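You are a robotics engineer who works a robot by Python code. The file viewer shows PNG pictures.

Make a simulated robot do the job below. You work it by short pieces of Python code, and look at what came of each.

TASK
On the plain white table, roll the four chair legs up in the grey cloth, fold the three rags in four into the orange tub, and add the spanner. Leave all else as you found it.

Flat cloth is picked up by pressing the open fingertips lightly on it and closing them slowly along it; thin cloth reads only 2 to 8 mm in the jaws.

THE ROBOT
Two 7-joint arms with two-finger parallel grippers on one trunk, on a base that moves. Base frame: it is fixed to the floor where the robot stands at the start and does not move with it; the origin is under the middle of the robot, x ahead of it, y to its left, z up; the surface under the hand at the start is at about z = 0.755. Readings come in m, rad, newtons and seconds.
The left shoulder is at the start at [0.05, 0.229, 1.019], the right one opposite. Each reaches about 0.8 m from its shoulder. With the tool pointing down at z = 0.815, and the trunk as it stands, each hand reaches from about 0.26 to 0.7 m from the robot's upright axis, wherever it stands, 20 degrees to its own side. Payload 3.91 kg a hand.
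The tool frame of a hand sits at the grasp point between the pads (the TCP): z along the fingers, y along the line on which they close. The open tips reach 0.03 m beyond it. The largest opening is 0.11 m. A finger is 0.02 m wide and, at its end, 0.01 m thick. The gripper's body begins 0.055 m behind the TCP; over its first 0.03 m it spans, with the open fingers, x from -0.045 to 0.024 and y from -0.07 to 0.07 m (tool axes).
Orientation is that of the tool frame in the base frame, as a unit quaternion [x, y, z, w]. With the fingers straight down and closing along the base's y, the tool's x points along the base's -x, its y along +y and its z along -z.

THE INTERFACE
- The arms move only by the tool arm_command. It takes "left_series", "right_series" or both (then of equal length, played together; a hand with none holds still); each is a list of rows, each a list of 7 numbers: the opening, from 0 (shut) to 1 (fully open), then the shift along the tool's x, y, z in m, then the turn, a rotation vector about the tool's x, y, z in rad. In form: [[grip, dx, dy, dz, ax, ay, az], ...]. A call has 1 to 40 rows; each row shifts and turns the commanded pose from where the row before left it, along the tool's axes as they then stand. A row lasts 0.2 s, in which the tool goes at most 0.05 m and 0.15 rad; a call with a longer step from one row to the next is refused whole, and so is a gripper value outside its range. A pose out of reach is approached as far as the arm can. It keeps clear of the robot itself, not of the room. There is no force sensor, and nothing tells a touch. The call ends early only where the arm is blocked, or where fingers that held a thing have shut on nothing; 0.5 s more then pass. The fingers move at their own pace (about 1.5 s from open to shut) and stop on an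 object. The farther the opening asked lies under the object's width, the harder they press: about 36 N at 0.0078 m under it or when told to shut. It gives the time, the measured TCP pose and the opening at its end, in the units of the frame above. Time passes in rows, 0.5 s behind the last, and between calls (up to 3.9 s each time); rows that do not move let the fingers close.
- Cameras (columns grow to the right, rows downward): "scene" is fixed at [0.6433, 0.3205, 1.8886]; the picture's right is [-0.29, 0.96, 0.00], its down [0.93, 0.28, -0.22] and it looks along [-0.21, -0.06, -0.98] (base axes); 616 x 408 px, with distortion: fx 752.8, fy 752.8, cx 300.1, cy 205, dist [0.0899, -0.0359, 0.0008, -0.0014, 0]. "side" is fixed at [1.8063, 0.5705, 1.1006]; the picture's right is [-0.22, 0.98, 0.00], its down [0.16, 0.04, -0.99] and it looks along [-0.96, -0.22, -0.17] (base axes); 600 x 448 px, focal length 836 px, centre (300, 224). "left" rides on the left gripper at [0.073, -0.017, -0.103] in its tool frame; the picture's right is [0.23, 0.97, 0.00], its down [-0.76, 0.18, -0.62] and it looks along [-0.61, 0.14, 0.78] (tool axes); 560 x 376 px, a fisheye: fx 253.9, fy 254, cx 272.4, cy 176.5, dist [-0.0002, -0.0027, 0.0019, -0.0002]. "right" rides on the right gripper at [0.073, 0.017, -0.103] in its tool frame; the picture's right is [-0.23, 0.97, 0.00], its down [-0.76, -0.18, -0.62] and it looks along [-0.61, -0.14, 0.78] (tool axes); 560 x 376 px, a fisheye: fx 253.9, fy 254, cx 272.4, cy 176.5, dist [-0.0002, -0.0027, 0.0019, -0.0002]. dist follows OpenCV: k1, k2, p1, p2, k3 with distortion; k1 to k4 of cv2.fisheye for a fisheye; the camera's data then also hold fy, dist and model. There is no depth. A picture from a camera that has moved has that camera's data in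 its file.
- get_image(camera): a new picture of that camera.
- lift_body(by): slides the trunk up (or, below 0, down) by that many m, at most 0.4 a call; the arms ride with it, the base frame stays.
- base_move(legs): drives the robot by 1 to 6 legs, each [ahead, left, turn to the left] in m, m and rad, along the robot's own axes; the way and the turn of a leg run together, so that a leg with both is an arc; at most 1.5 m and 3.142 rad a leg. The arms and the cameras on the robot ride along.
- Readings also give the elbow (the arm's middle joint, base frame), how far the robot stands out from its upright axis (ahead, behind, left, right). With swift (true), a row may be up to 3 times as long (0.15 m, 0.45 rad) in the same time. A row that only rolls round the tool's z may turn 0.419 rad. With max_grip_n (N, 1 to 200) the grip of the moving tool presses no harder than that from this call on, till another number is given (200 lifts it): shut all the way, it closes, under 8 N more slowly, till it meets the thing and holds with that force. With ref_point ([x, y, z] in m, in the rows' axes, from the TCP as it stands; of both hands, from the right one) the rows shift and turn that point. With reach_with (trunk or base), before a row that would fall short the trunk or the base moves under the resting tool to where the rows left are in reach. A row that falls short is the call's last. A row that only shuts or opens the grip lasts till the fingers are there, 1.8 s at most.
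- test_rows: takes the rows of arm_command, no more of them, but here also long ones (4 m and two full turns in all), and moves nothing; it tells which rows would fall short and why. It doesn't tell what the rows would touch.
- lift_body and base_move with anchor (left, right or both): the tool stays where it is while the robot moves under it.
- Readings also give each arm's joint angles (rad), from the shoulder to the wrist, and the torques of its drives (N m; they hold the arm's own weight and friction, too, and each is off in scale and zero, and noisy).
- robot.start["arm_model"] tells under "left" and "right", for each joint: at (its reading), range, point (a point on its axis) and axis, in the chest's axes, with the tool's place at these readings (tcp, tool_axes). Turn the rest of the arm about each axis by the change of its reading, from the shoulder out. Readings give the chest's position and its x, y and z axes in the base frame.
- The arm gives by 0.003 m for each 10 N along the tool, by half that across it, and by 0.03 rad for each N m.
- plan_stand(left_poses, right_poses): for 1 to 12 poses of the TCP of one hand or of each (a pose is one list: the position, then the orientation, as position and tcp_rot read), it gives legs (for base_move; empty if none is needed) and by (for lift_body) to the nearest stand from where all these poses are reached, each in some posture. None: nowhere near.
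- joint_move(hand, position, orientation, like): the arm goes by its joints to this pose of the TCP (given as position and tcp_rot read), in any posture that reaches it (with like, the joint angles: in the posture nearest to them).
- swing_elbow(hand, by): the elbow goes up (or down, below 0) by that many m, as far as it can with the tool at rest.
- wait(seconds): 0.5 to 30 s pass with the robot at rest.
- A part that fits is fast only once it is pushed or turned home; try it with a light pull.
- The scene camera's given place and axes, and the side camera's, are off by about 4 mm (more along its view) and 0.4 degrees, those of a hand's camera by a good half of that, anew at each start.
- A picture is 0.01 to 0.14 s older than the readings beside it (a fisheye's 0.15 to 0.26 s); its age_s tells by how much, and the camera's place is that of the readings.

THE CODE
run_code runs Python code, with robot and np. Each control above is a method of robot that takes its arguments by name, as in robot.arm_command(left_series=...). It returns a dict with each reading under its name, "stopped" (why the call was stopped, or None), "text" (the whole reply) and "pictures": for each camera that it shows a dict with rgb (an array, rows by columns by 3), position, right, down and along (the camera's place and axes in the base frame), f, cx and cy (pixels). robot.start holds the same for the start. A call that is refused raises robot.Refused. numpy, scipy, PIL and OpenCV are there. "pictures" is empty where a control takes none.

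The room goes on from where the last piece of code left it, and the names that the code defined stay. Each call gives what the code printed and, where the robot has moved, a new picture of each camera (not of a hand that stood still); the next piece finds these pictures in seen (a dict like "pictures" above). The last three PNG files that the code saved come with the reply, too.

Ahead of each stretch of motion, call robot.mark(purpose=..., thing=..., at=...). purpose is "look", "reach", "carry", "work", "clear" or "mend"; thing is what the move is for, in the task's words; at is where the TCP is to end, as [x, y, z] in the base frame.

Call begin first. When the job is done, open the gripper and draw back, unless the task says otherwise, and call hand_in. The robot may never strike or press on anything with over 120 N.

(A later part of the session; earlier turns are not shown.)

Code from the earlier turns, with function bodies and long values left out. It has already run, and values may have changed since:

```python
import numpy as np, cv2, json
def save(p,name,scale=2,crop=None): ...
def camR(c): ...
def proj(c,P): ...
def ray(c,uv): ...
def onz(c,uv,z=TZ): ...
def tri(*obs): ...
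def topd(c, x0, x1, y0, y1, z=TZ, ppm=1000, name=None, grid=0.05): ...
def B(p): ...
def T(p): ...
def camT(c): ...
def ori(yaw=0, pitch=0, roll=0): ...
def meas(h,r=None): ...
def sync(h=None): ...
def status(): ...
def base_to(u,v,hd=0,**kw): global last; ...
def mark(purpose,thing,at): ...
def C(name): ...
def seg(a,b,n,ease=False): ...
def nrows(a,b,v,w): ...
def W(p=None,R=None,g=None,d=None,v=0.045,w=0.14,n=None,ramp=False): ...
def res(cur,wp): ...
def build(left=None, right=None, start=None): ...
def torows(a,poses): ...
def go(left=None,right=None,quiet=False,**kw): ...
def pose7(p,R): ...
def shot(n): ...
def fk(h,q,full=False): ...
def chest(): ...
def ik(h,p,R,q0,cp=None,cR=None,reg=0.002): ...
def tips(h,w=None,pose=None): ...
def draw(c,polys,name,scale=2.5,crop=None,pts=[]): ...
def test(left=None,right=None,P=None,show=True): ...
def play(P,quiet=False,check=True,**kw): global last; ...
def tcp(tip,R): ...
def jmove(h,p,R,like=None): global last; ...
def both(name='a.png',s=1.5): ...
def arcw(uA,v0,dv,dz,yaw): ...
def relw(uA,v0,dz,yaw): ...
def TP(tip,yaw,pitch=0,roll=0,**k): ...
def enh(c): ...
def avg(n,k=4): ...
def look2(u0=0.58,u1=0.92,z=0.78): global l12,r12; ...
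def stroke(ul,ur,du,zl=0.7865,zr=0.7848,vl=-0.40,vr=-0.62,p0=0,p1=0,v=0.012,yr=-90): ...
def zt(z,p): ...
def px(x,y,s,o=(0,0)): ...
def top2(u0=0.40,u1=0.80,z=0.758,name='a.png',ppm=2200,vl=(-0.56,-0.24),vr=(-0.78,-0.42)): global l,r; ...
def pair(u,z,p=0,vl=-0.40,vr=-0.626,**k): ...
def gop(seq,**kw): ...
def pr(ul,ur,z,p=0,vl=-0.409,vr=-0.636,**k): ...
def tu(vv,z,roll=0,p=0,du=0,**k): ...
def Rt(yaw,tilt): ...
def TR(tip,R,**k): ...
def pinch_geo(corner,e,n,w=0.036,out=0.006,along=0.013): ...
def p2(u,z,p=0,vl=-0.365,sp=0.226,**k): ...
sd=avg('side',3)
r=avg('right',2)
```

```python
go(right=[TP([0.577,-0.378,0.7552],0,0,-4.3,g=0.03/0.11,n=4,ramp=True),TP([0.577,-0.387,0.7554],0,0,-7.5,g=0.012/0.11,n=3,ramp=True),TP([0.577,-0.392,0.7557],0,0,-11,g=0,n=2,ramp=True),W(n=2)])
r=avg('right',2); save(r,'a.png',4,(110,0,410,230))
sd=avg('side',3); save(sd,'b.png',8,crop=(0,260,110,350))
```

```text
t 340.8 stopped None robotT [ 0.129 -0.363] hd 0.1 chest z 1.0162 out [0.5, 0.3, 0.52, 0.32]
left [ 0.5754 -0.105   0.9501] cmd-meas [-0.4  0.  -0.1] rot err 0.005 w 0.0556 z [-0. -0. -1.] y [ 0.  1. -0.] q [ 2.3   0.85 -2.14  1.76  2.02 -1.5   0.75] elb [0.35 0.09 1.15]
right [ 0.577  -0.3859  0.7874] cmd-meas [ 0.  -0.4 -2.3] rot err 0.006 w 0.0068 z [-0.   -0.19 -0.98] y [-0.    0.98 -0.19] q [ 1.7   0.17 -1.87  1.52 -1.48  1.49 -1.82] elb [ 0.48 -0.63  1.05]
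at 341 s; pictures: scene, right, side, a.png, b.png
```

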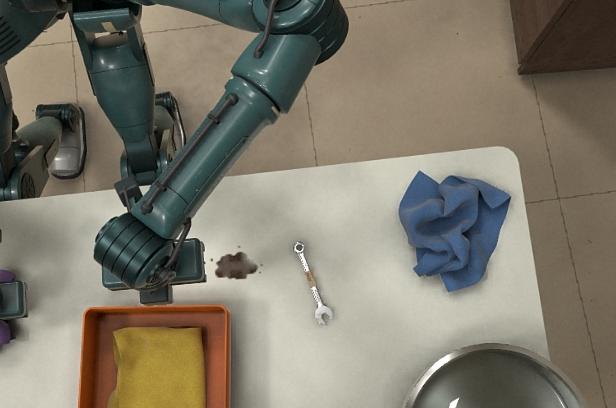

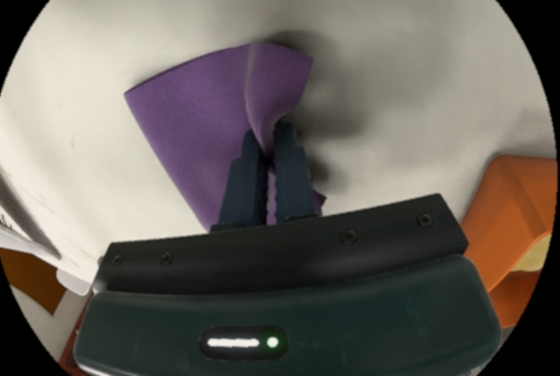

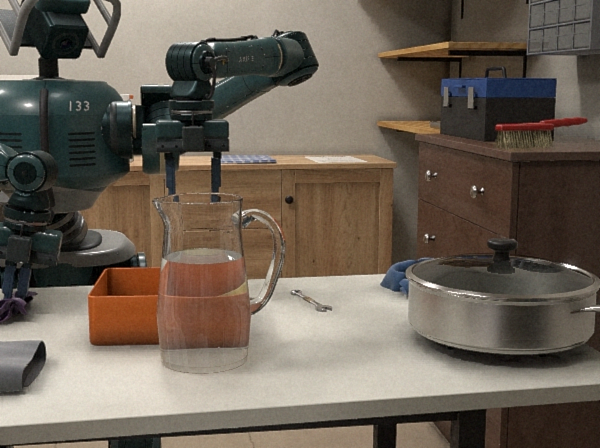

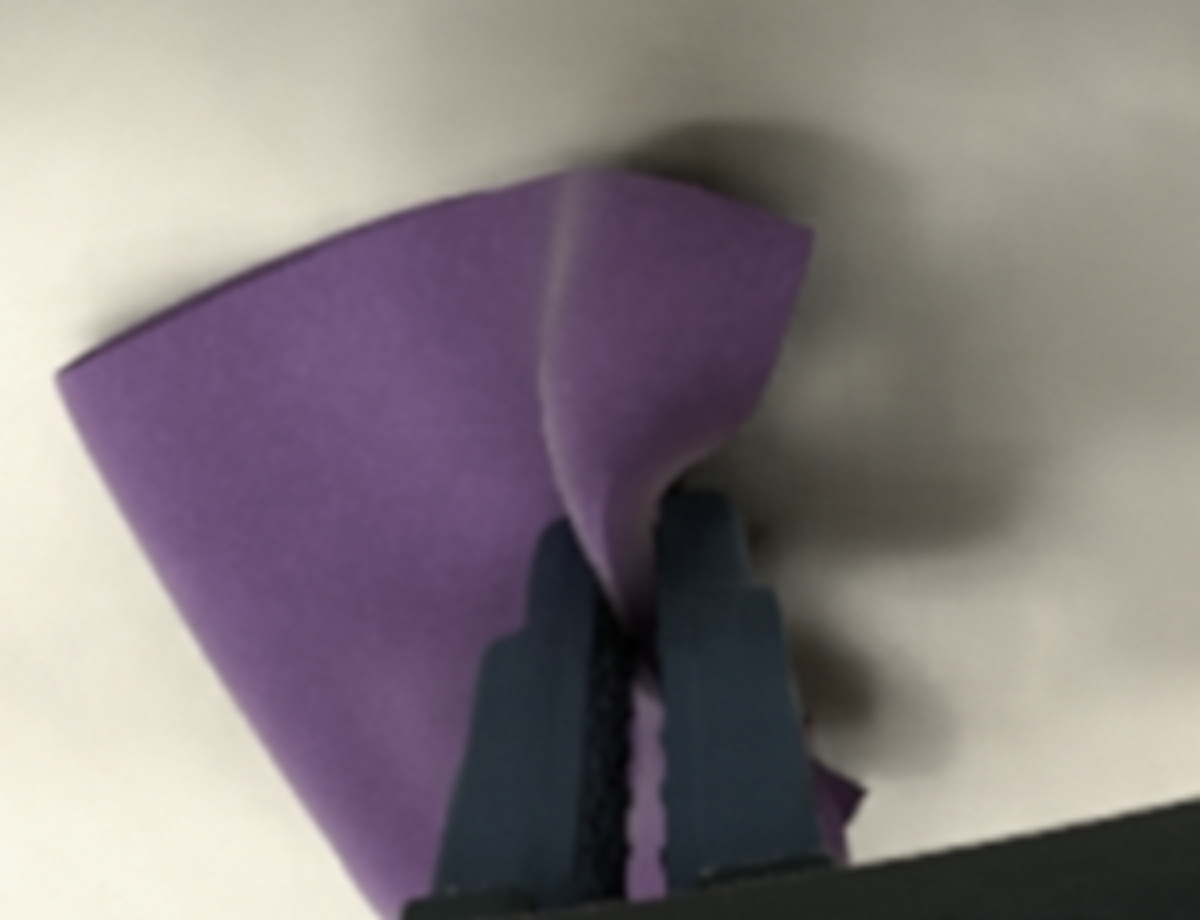

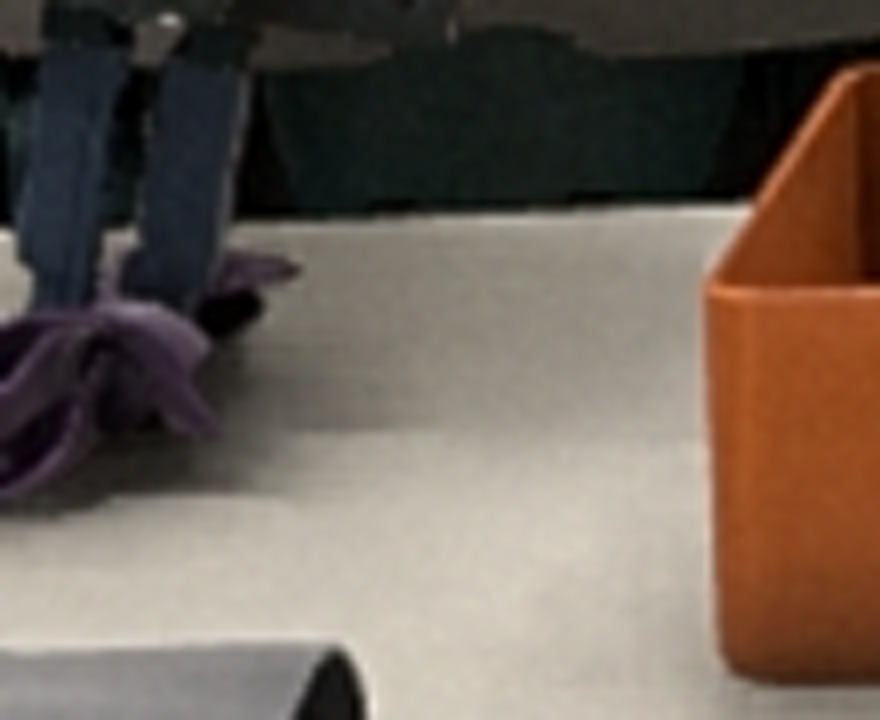

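```python
mark('carry','purple rag',[0.60,-0.43,0.96])
go(right=[TP([0.577,-0.395,0.782],0,0,-10,v=0.015),TP([0.579,-0.415,0.84],0,0,-6,v=0.025),TP([0.61,-0.45,0.935],-3,0,-8,v=0.035)])
r=avg('right',2); save(r,'a.png',3)
l=avg('left',2); save(l,'b.png',3)
```

```text
t 343.1 stopped None robotT [ 0.129 -0.363] hd 0.1 chest z 1.0156 out [0.53, 0.3, 0.52, 0.38]
left [ 0.5756 -0.105   0.9499] cmd-meas [-0.6  0.   0.1] rot err 0.005 w 0.0556 z [-0. -0. -1.] y [ 0.  1. -0.] q [ 2.3   0.85 -2.14  1.76  2.02 -1.5   0.75] elb [0.35 0.09 1.15]
right [ 0.6098 -0.4455  0.9656] cmd-meas [ 0.2 -0.3 -0.9] rot err 0.003 w 0.0061 z [ 0.   -0.14 -0.99] y [ 0.05  0.99 -0.14] q [ 1.97  0.34 -1.7   1.44 -1.27  1.76 -2.01] elb [ 0.46 -0.67  1.13]
at 344 s; pictures: scene, right, side, a.png, b.png
```

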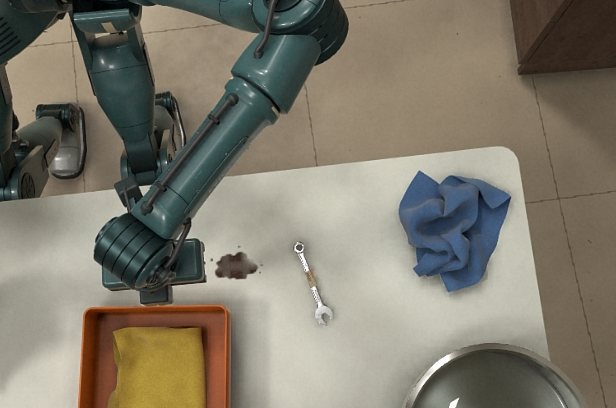

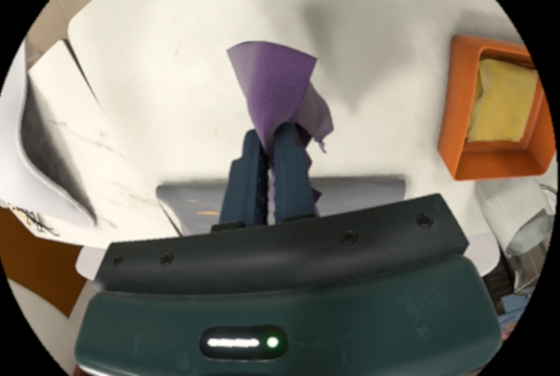

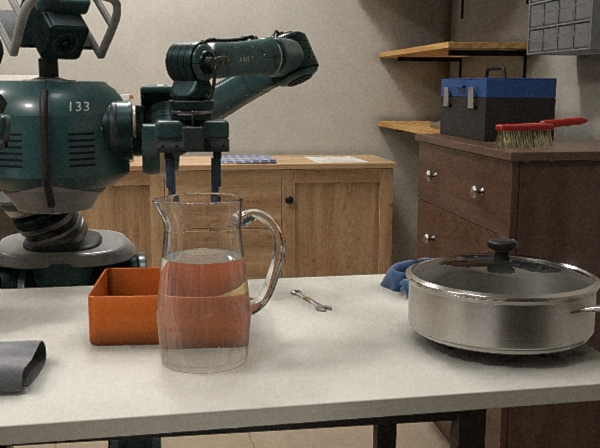

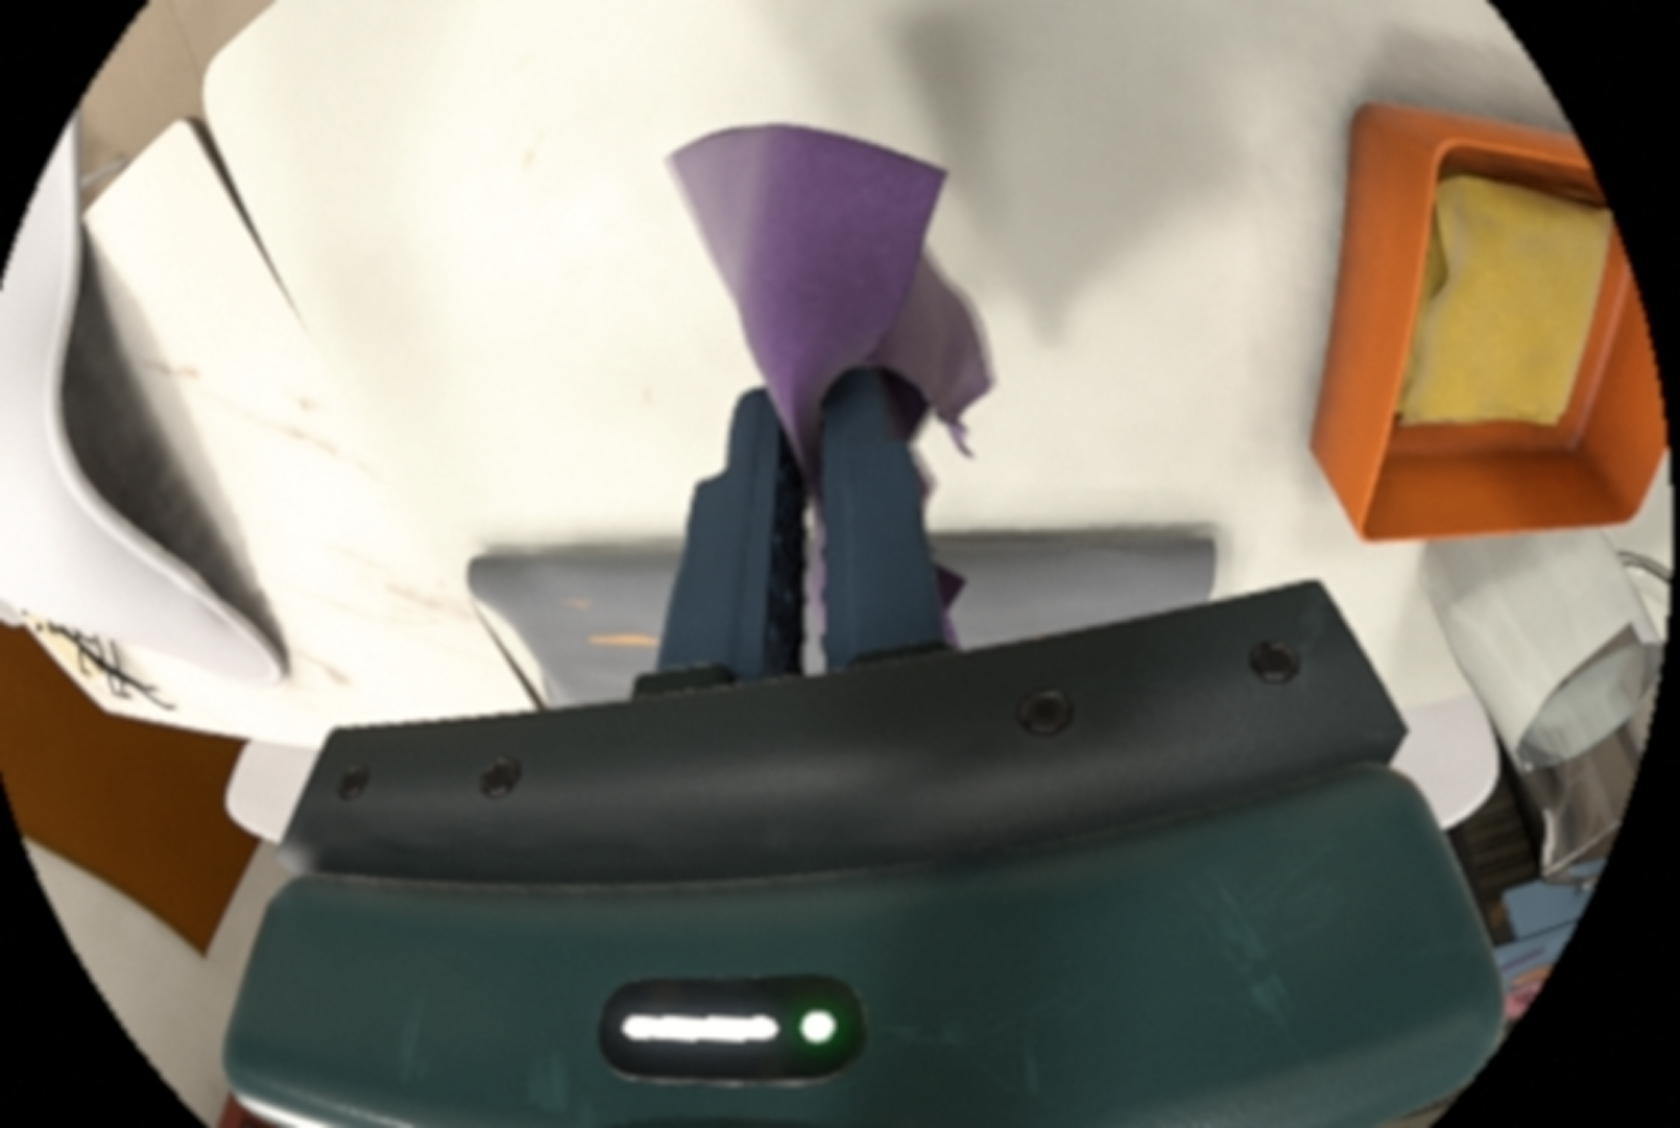

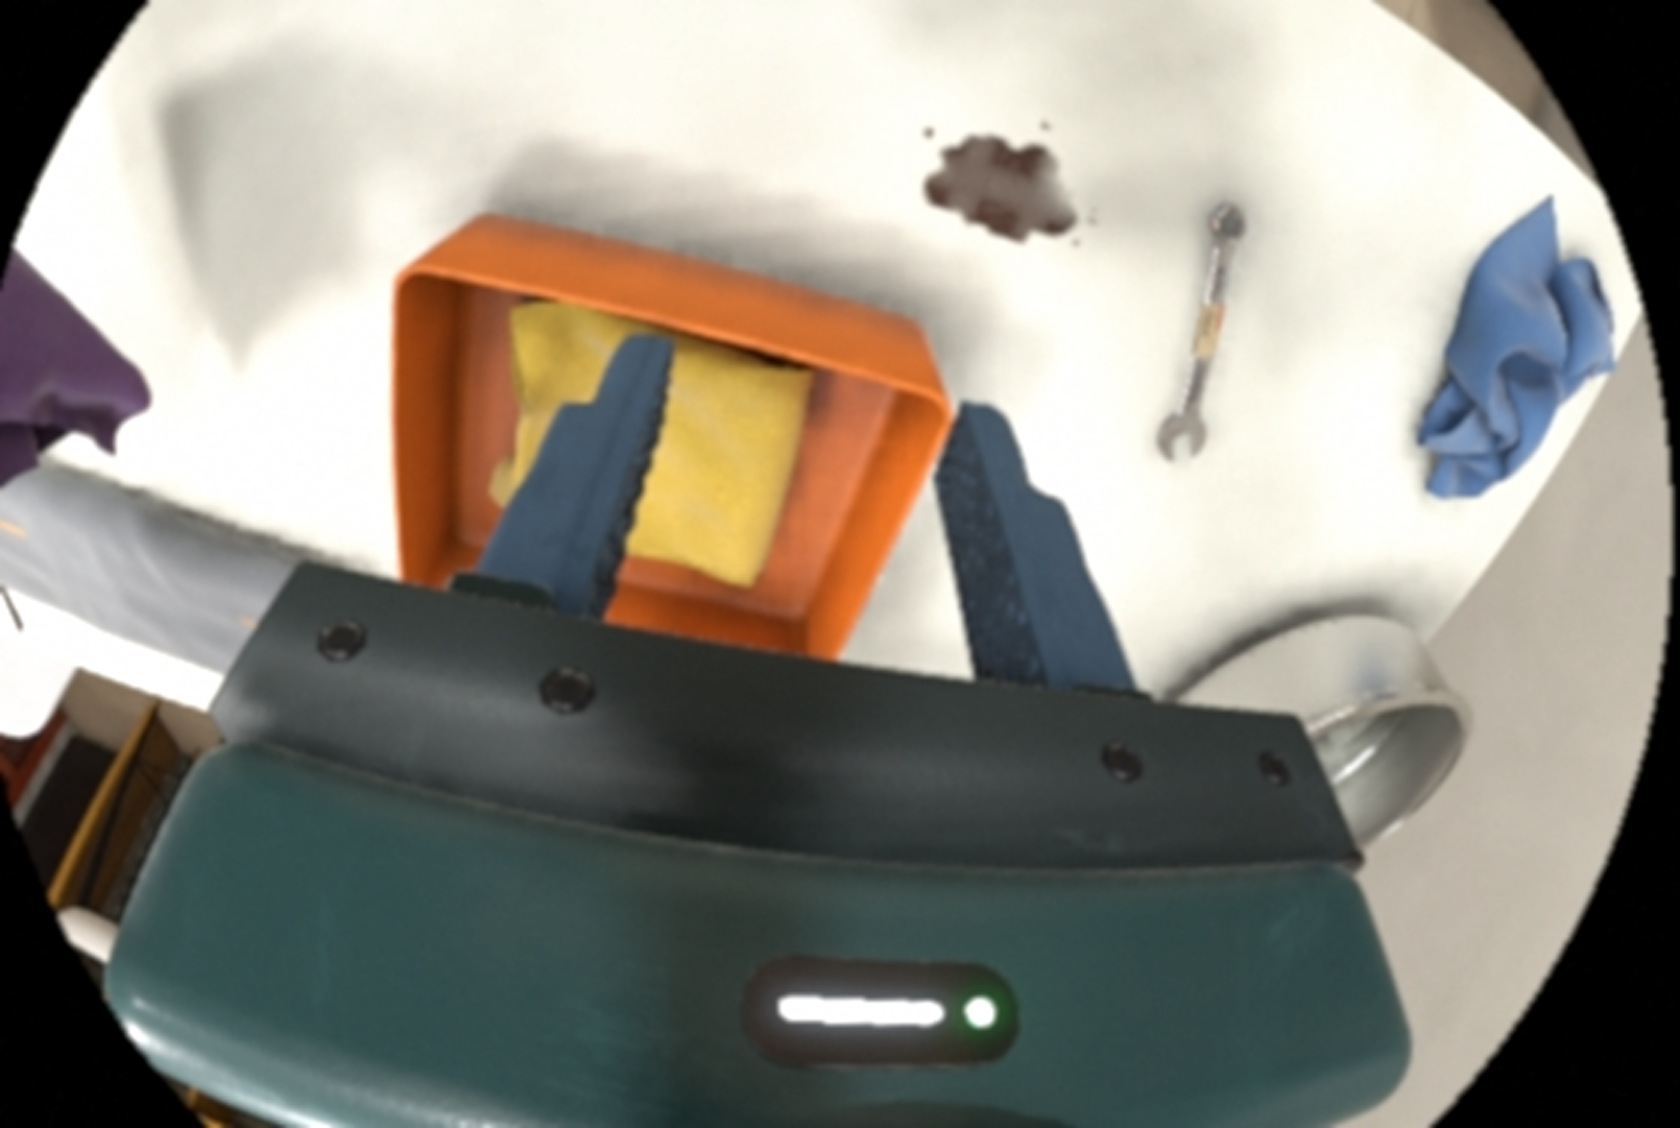

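```python
r=avg('right',4); l=avg('left',4)
save(r,'a.png',6,(200,20,370,230)); save(l,'b.png',7,(0,40,110,200))
print(tri((r,(970/3,455/3)),(l,(115/3,453/3))))
print(tri((r,(993/3,380/3)),(l,(148/3,395/3))))
sc=avg('scene',3); sd=avg('side',3)
save(np.hstack([sd['rgb'][100:400,0:120],sc['rgb'][108:408,0:120]]),'c.png',3)
```

```text
(array([ 0.70777543, -0.43067994,  0.82116627]), [0.0034399344583425488, 0.0034396949644093996])
(array([ 0.68758665, -0.41776933,  0.79861749]), [0.00203936412156596, 0.002039397739262043])
at 345 s; pictures: a.png, b.png, c.png
```

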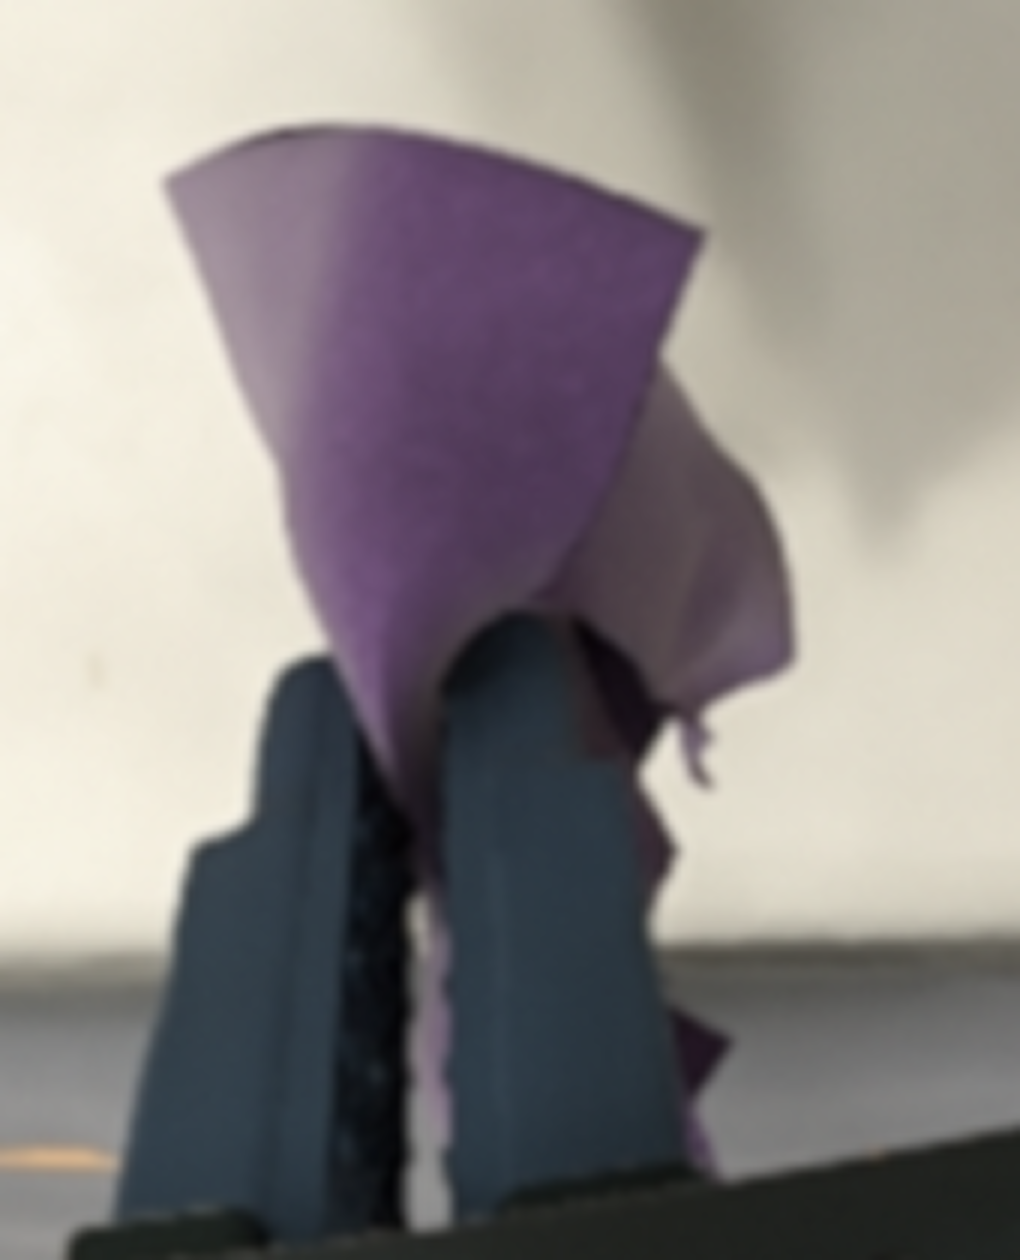

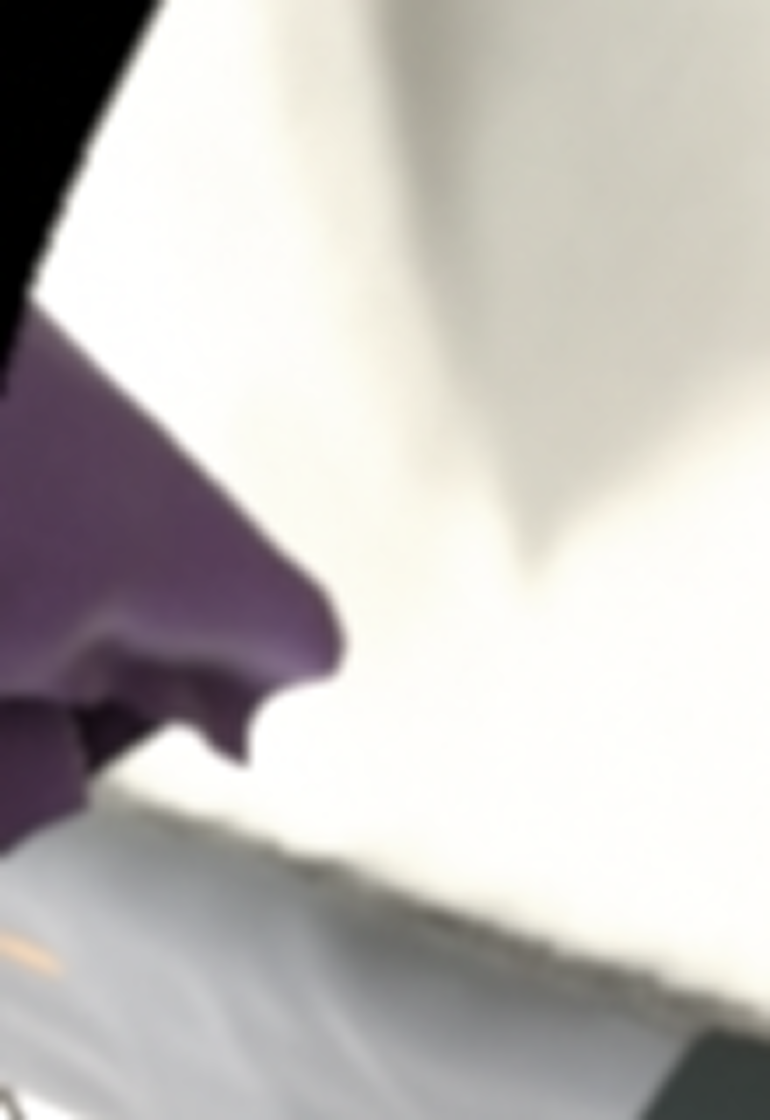

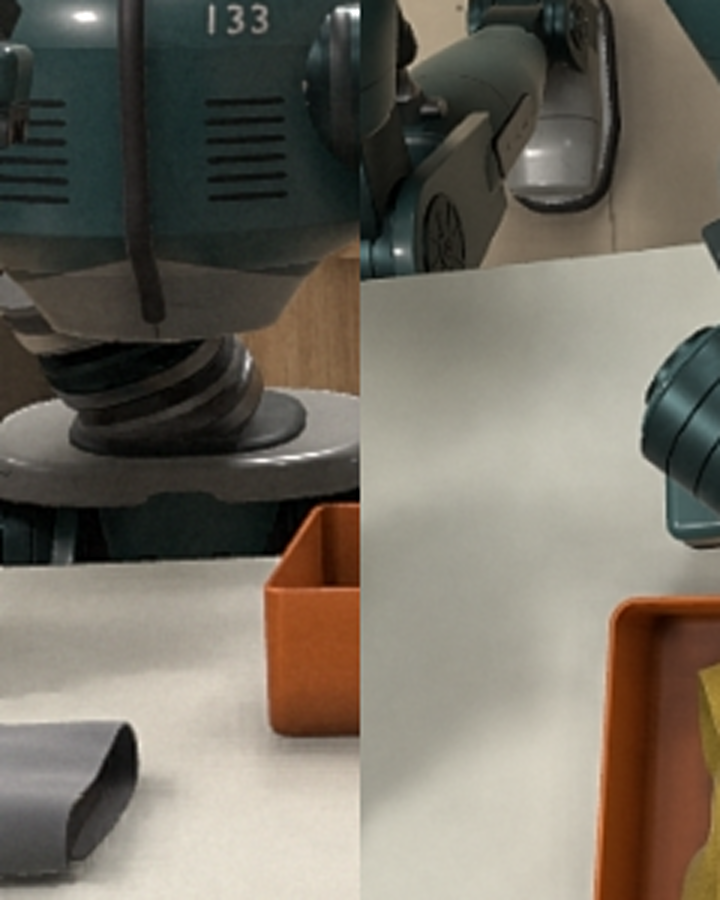

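```python
go(right=[TP([0.62,-0.41,0.965],-4,0,-10,v=0.03),TP([0.625,-0.335,0.97],-5,0,-12,v=0.03)])
r=avg('right',3); l=avg('left',3); sd=avg('side',4)
save(r,'a.png',5,(180,20,390,230)); save(l,'b.png',4,(0,20,220,260))
save(enh(sd),'c.png',6,(0,130,150,320))
```

```text
t 346.2 stopped None robotT [ 0.129 -0.363] hd 0.1 chest z 1.0161 out [0.54, 0.3, 0.52, 0.3]
left [ 0.5756 -0.1053  0.95  ] cmd-meas [-0.6  0.3  0. ] rot err 0.003 w 0.0556 z [-0. -0. -1.] y [ 0.  1. -0.] q [ 2.3   0.85 -2.14  1.76  2.02 -1.5   0.75] elb [0.35 0.09 1.15]
right [ 0.6253 -0.3288  0.9991] cmd-meas [-0.3  0.   0.2] rot err 0.006 w 0.0059 z [-0.   -0.21 -0.98] y [ 0.09  0.97 -0.21] q [ 2.   -0.13 -1.7   0.9  -1.24  1.88 -2.05] elb [ 0.46 -0.53  1.14]
at 347 s; pictures: scene, right, side, a.png, b.png, c.png
```

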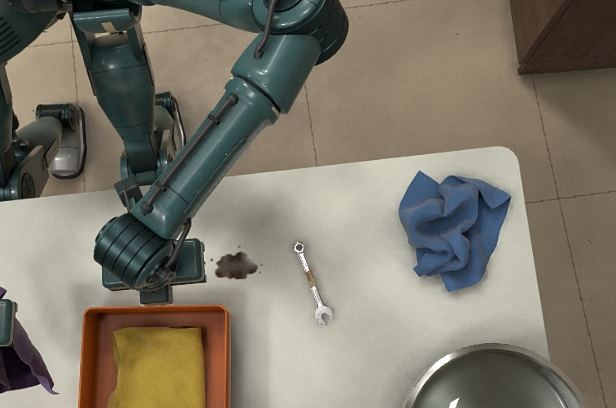

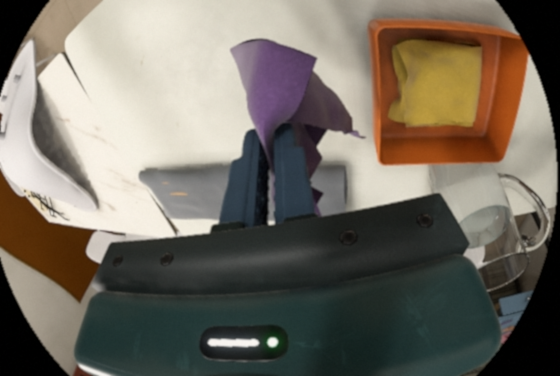

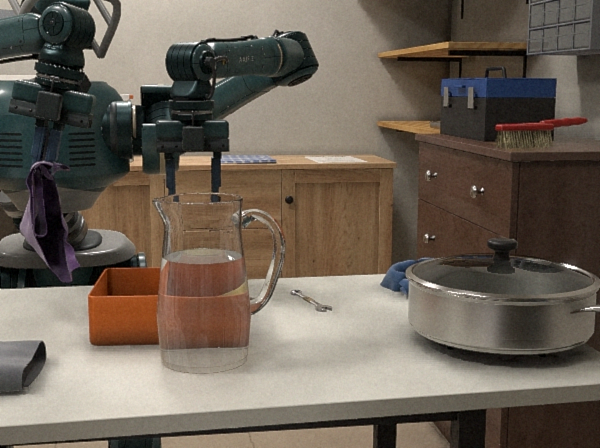

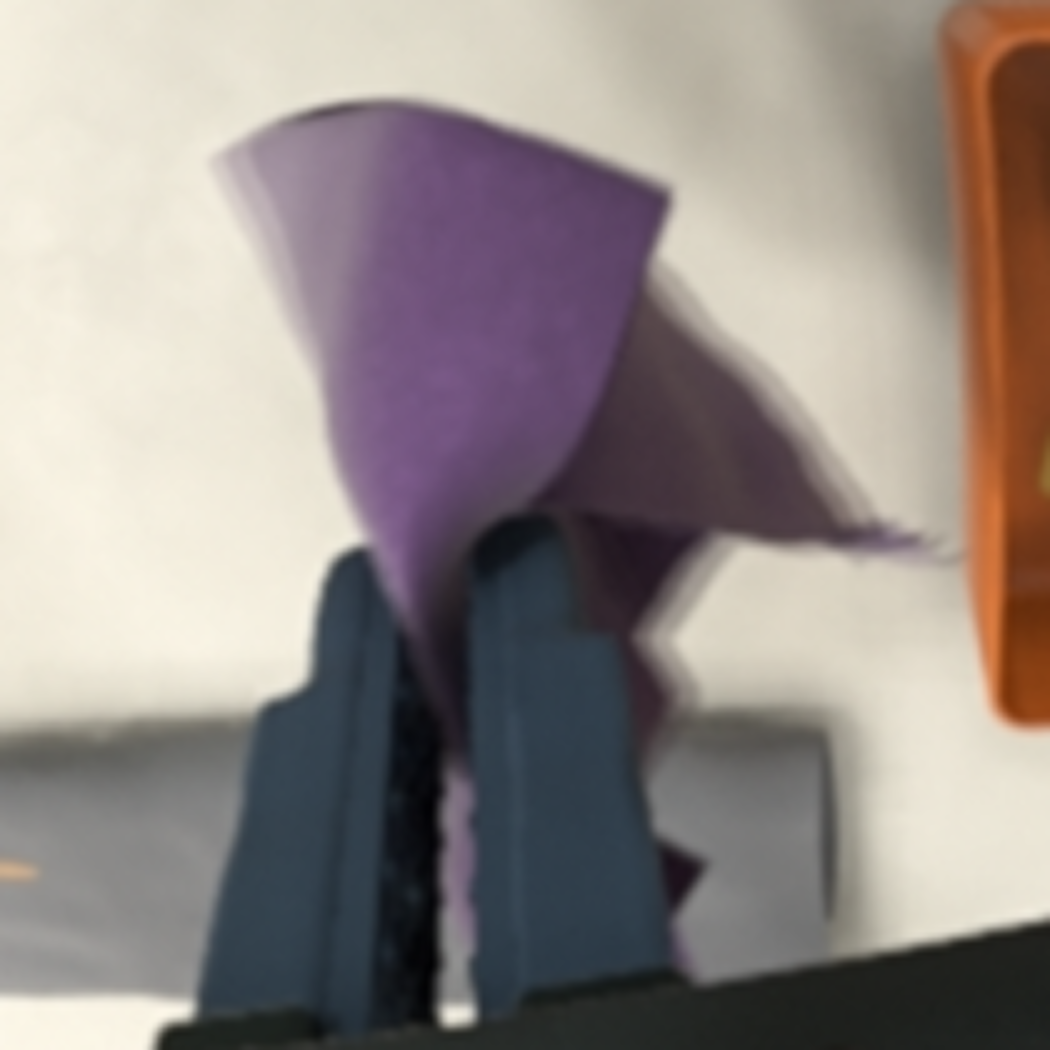

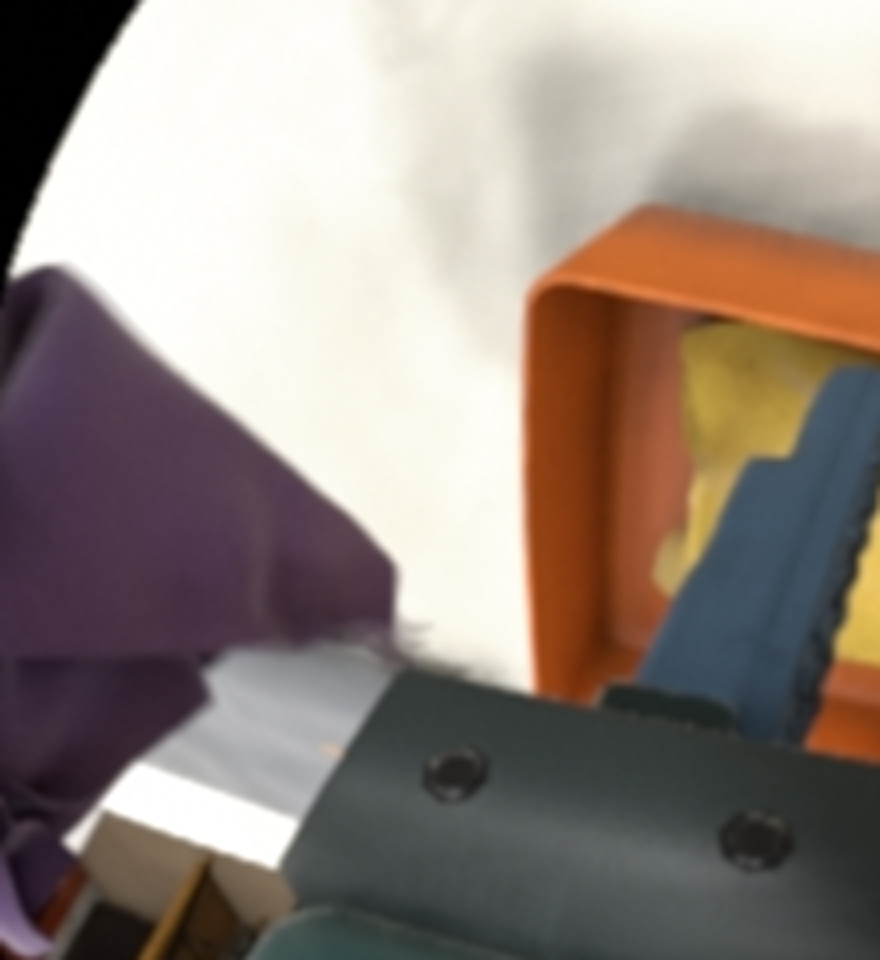

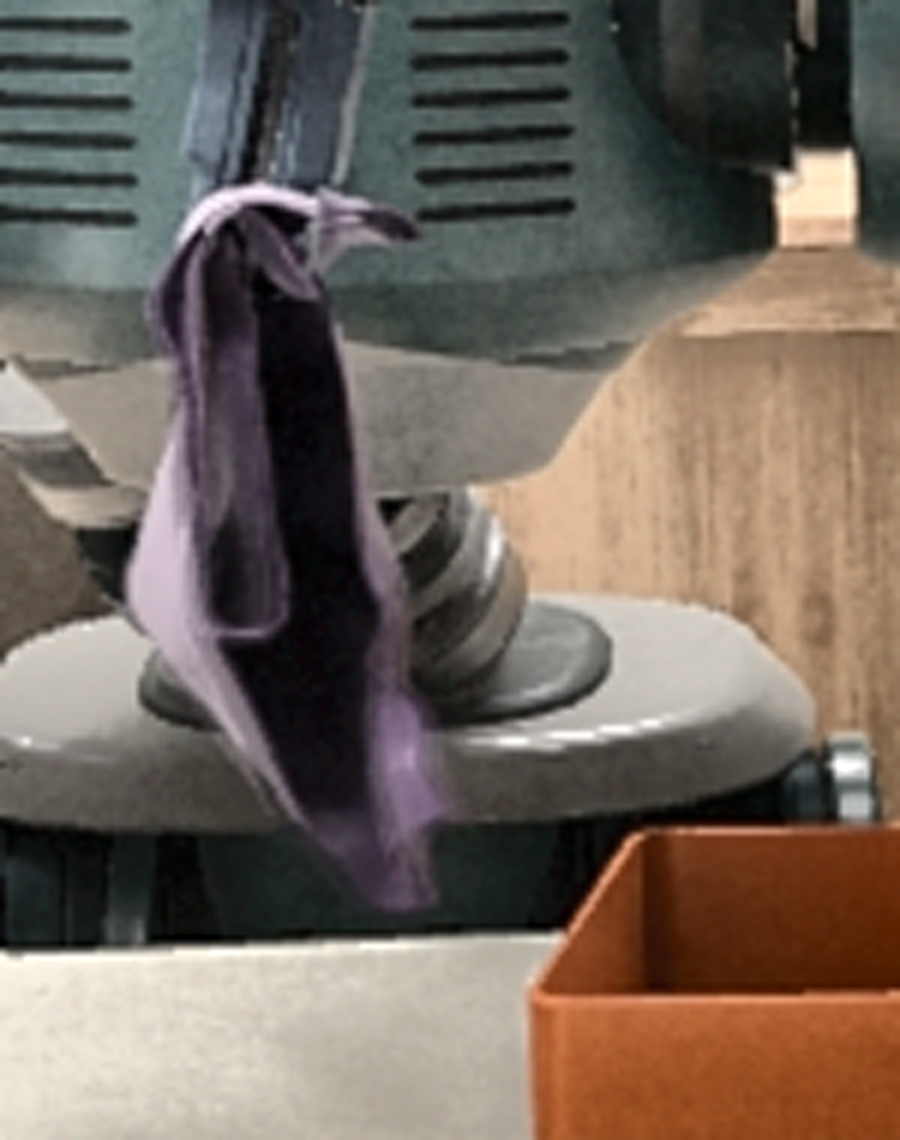

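```python
mark('mend','purple rag',[0.575,-0.515,0.807])
go(right=[TP([0.60,-0.36,0.955],-3,0,-2,v=0.025),TP([0.578,-0.39,0.915],0,0,8,v=0.025),TP([0.575,-0.43,0.868],0,0,14,v=0.025),TP([0.575,-0.47,0.825],0,0,17,v=0.025),TP([0.575,-0.508,0.778],0,0,17,v=0.02)])
r=avg('right',3); l=avg('left',3)
save(r,'a.png',3)
topd(r,0.46,0.72,-0.60,-0.28,z=0.762,ppm=3000,grid=0.02,name='b.png')
save(l,'c.png',4,(0,0,220,200))
```

```text
t 350.2 stopped None robotT [ 0.129 -0.363] hd 0.1 chest z 1.0161 out [0.5, 0.3, 0.52, 0.51]
left [ 0.5757 -0.1051  0.95  ] cmd-meas [-0.7  0.1  0. ] rot err 0.005 w 0.0556 z [-0. -0. -1.] y [ 0.  1. -0.] q [ 2.3   0.85 -2.14  1.76  2.02 -1.5   0.75] elb [0.35 0.09 1.15]
right [ 0.5755 -0.5165  0.807 ] cmd-meas [-0.5 -0.3 -0.3] rot err 0.003 w 0.0059 z [ 0.    0.29 -0.96] y [0.   0.96 0.29] q [ 1.61  0.85 -1.7   1.85 -1.41  1.21 -2.18] elb [ 0.4  -0.81  1.02]
at 350 s; pictures: scene, right, side, a.png, b.png, c.png
```

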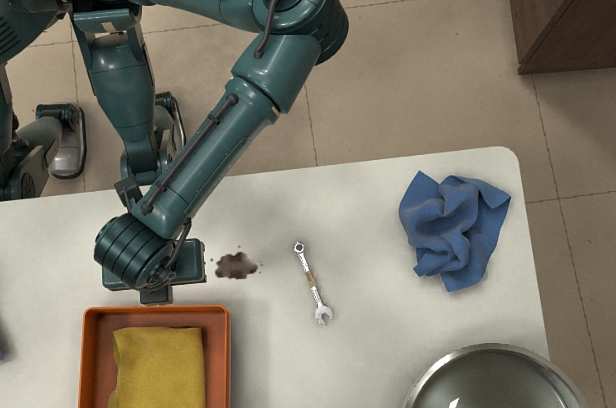

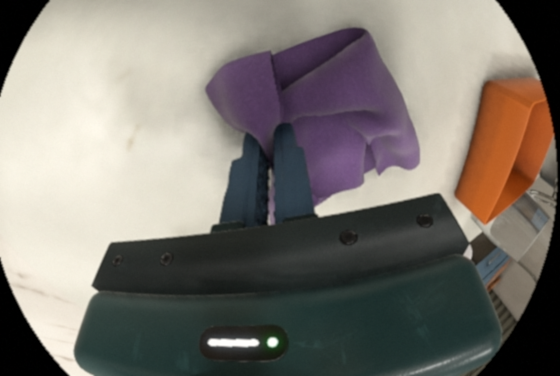

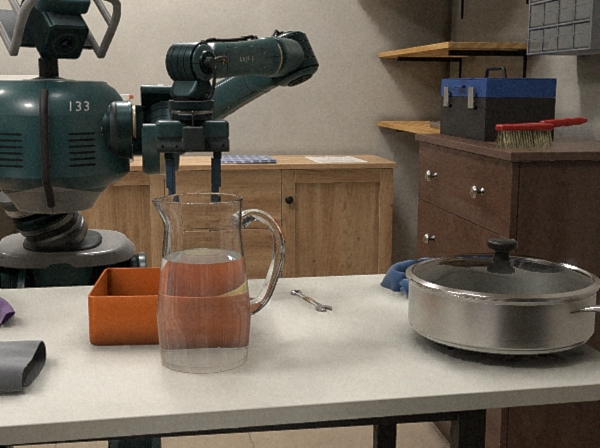

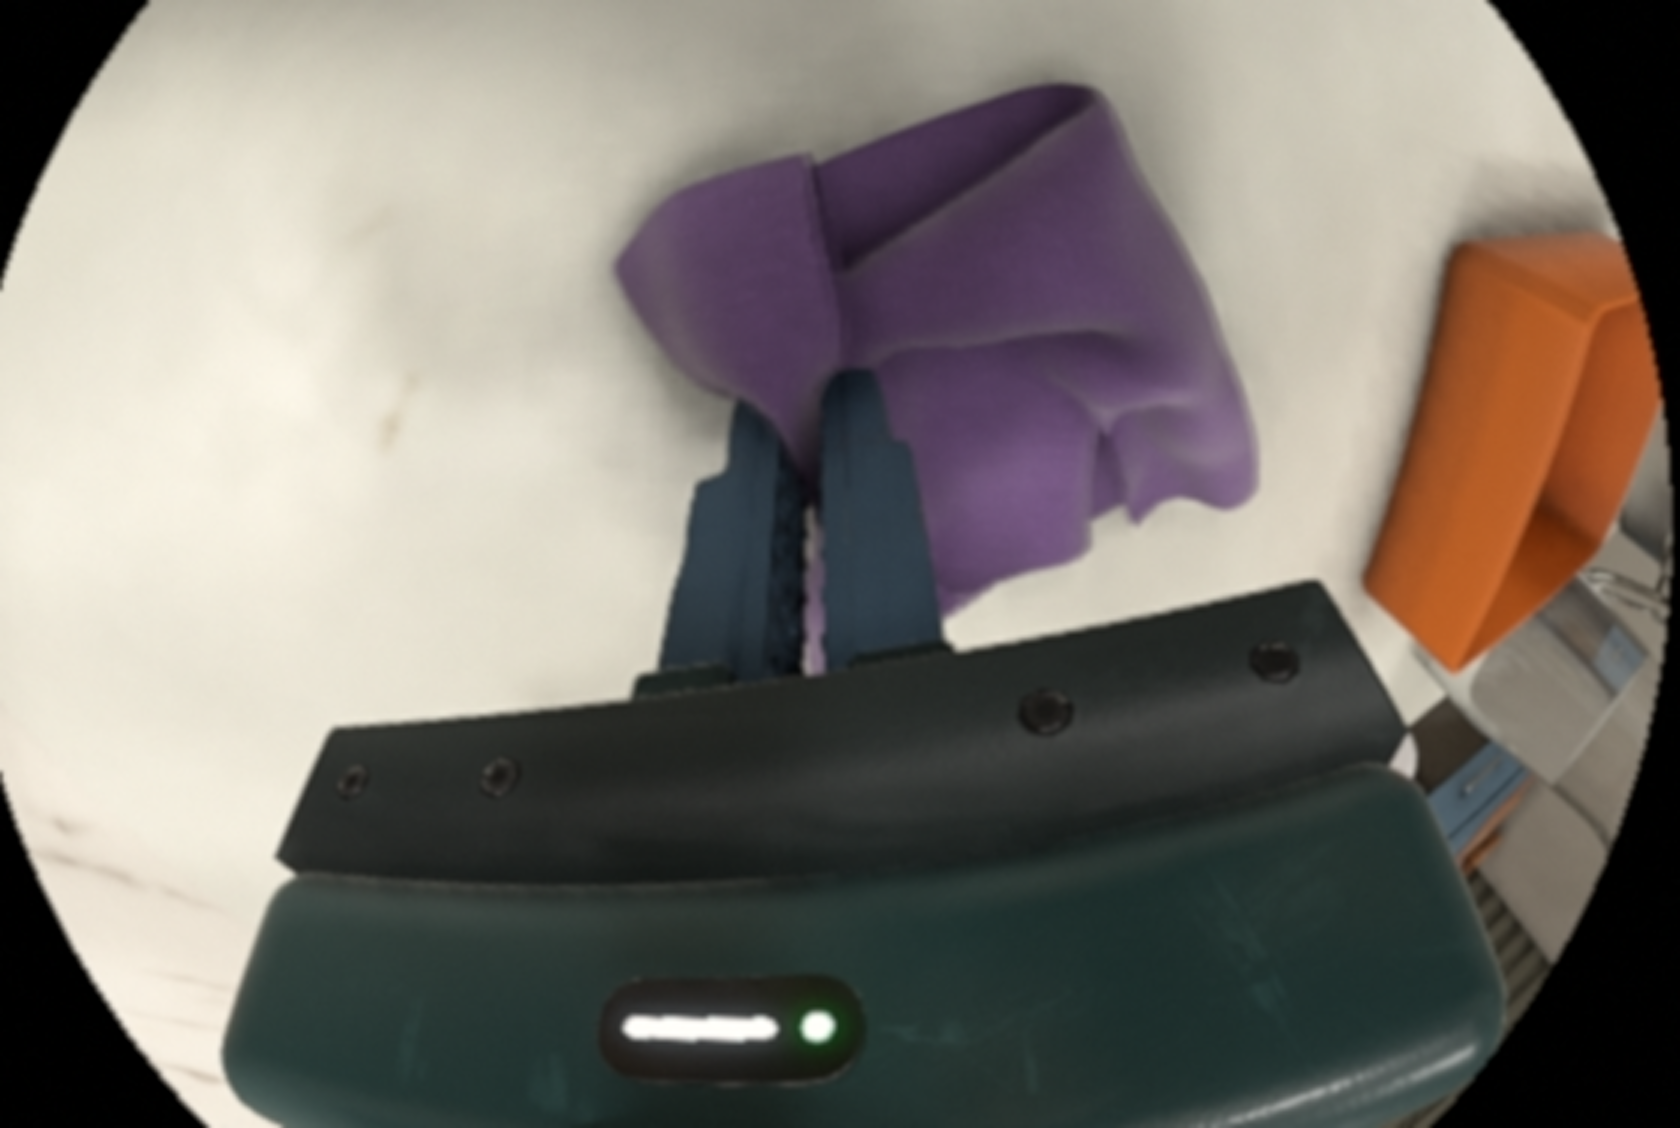

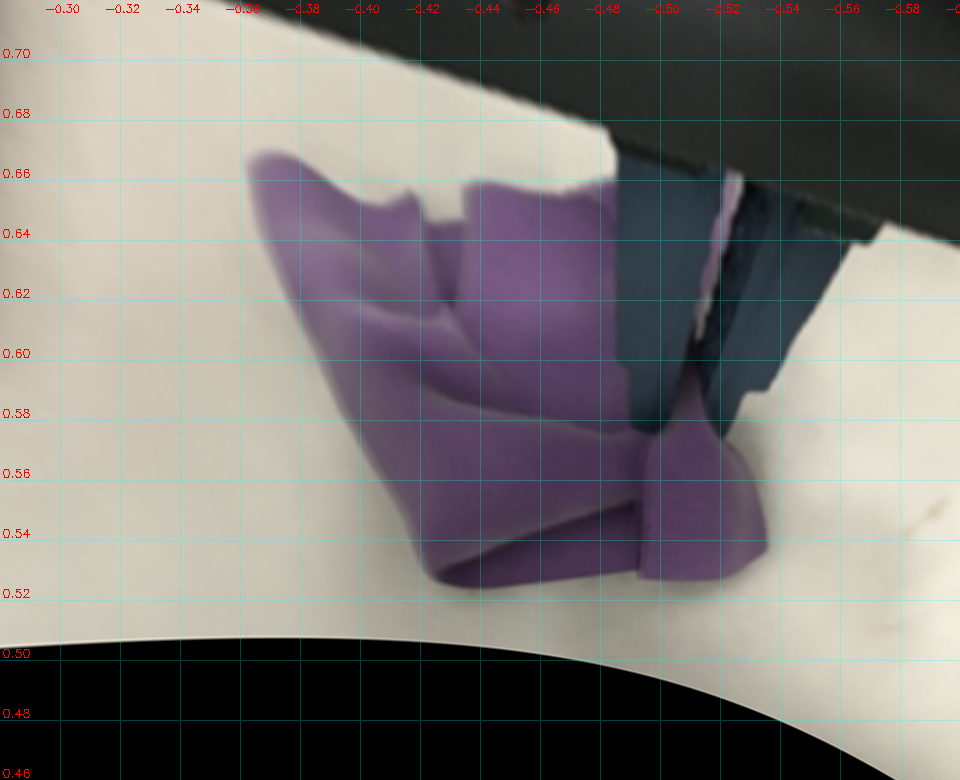

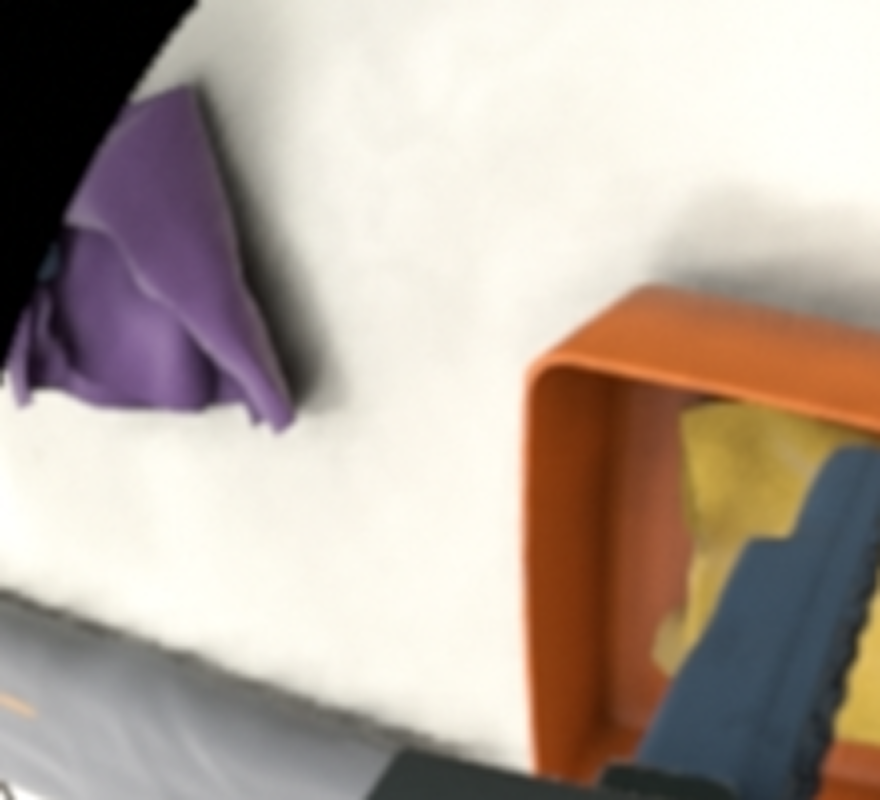

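```python
mark('mend','purple rag',[0.575,-0.55,0.81])
go(right=[TP([0.575,-0.513,0.770],0,0,15,v=0.01),TP([0.575,-0.540,0.772],0,0,5,g=0.06/0.11,n=5,ramp=True)])
r=avg('right',3)
save(r,'a.png',3)
topd(r,0.46,0.72,-0.62,-0.30,z=0.762,ppm=3000,grid=0.02,name='b.png')
```

```text
t 352.0 stopped None robotT [ 0.129 -0.363] hd 0.1 chest z 1.0161 out [0.5, 0.3, 0.52, 0.5]
left [ 0.5756 -0.105   0.95  ] cmd-meas [-0.6  0.   0. ] rot err 0.005 w 0.0556 z [-0. -0. -1.] y [ 0.  1. -0.] q [ 2.3   0.85 -2.14  1.76  2.02 -1.5   0.75] elb [0.35 0.09 1.15]
right [ 0.5753 -0.5421  0.8018] cmd-meas [-0.3 -0.6  0.1] rot err 0.005 w 0.0605 z [-0.    0.08 -1.  ] y [0.   1.   0.08] q [ 1.66  0.81 -1.76  1.84 -1.5   1.36 -2.12] elb [ 0.41 -0.8   1.03]
at 352 s; pictures: scene, right, side, a.png, b.png
```

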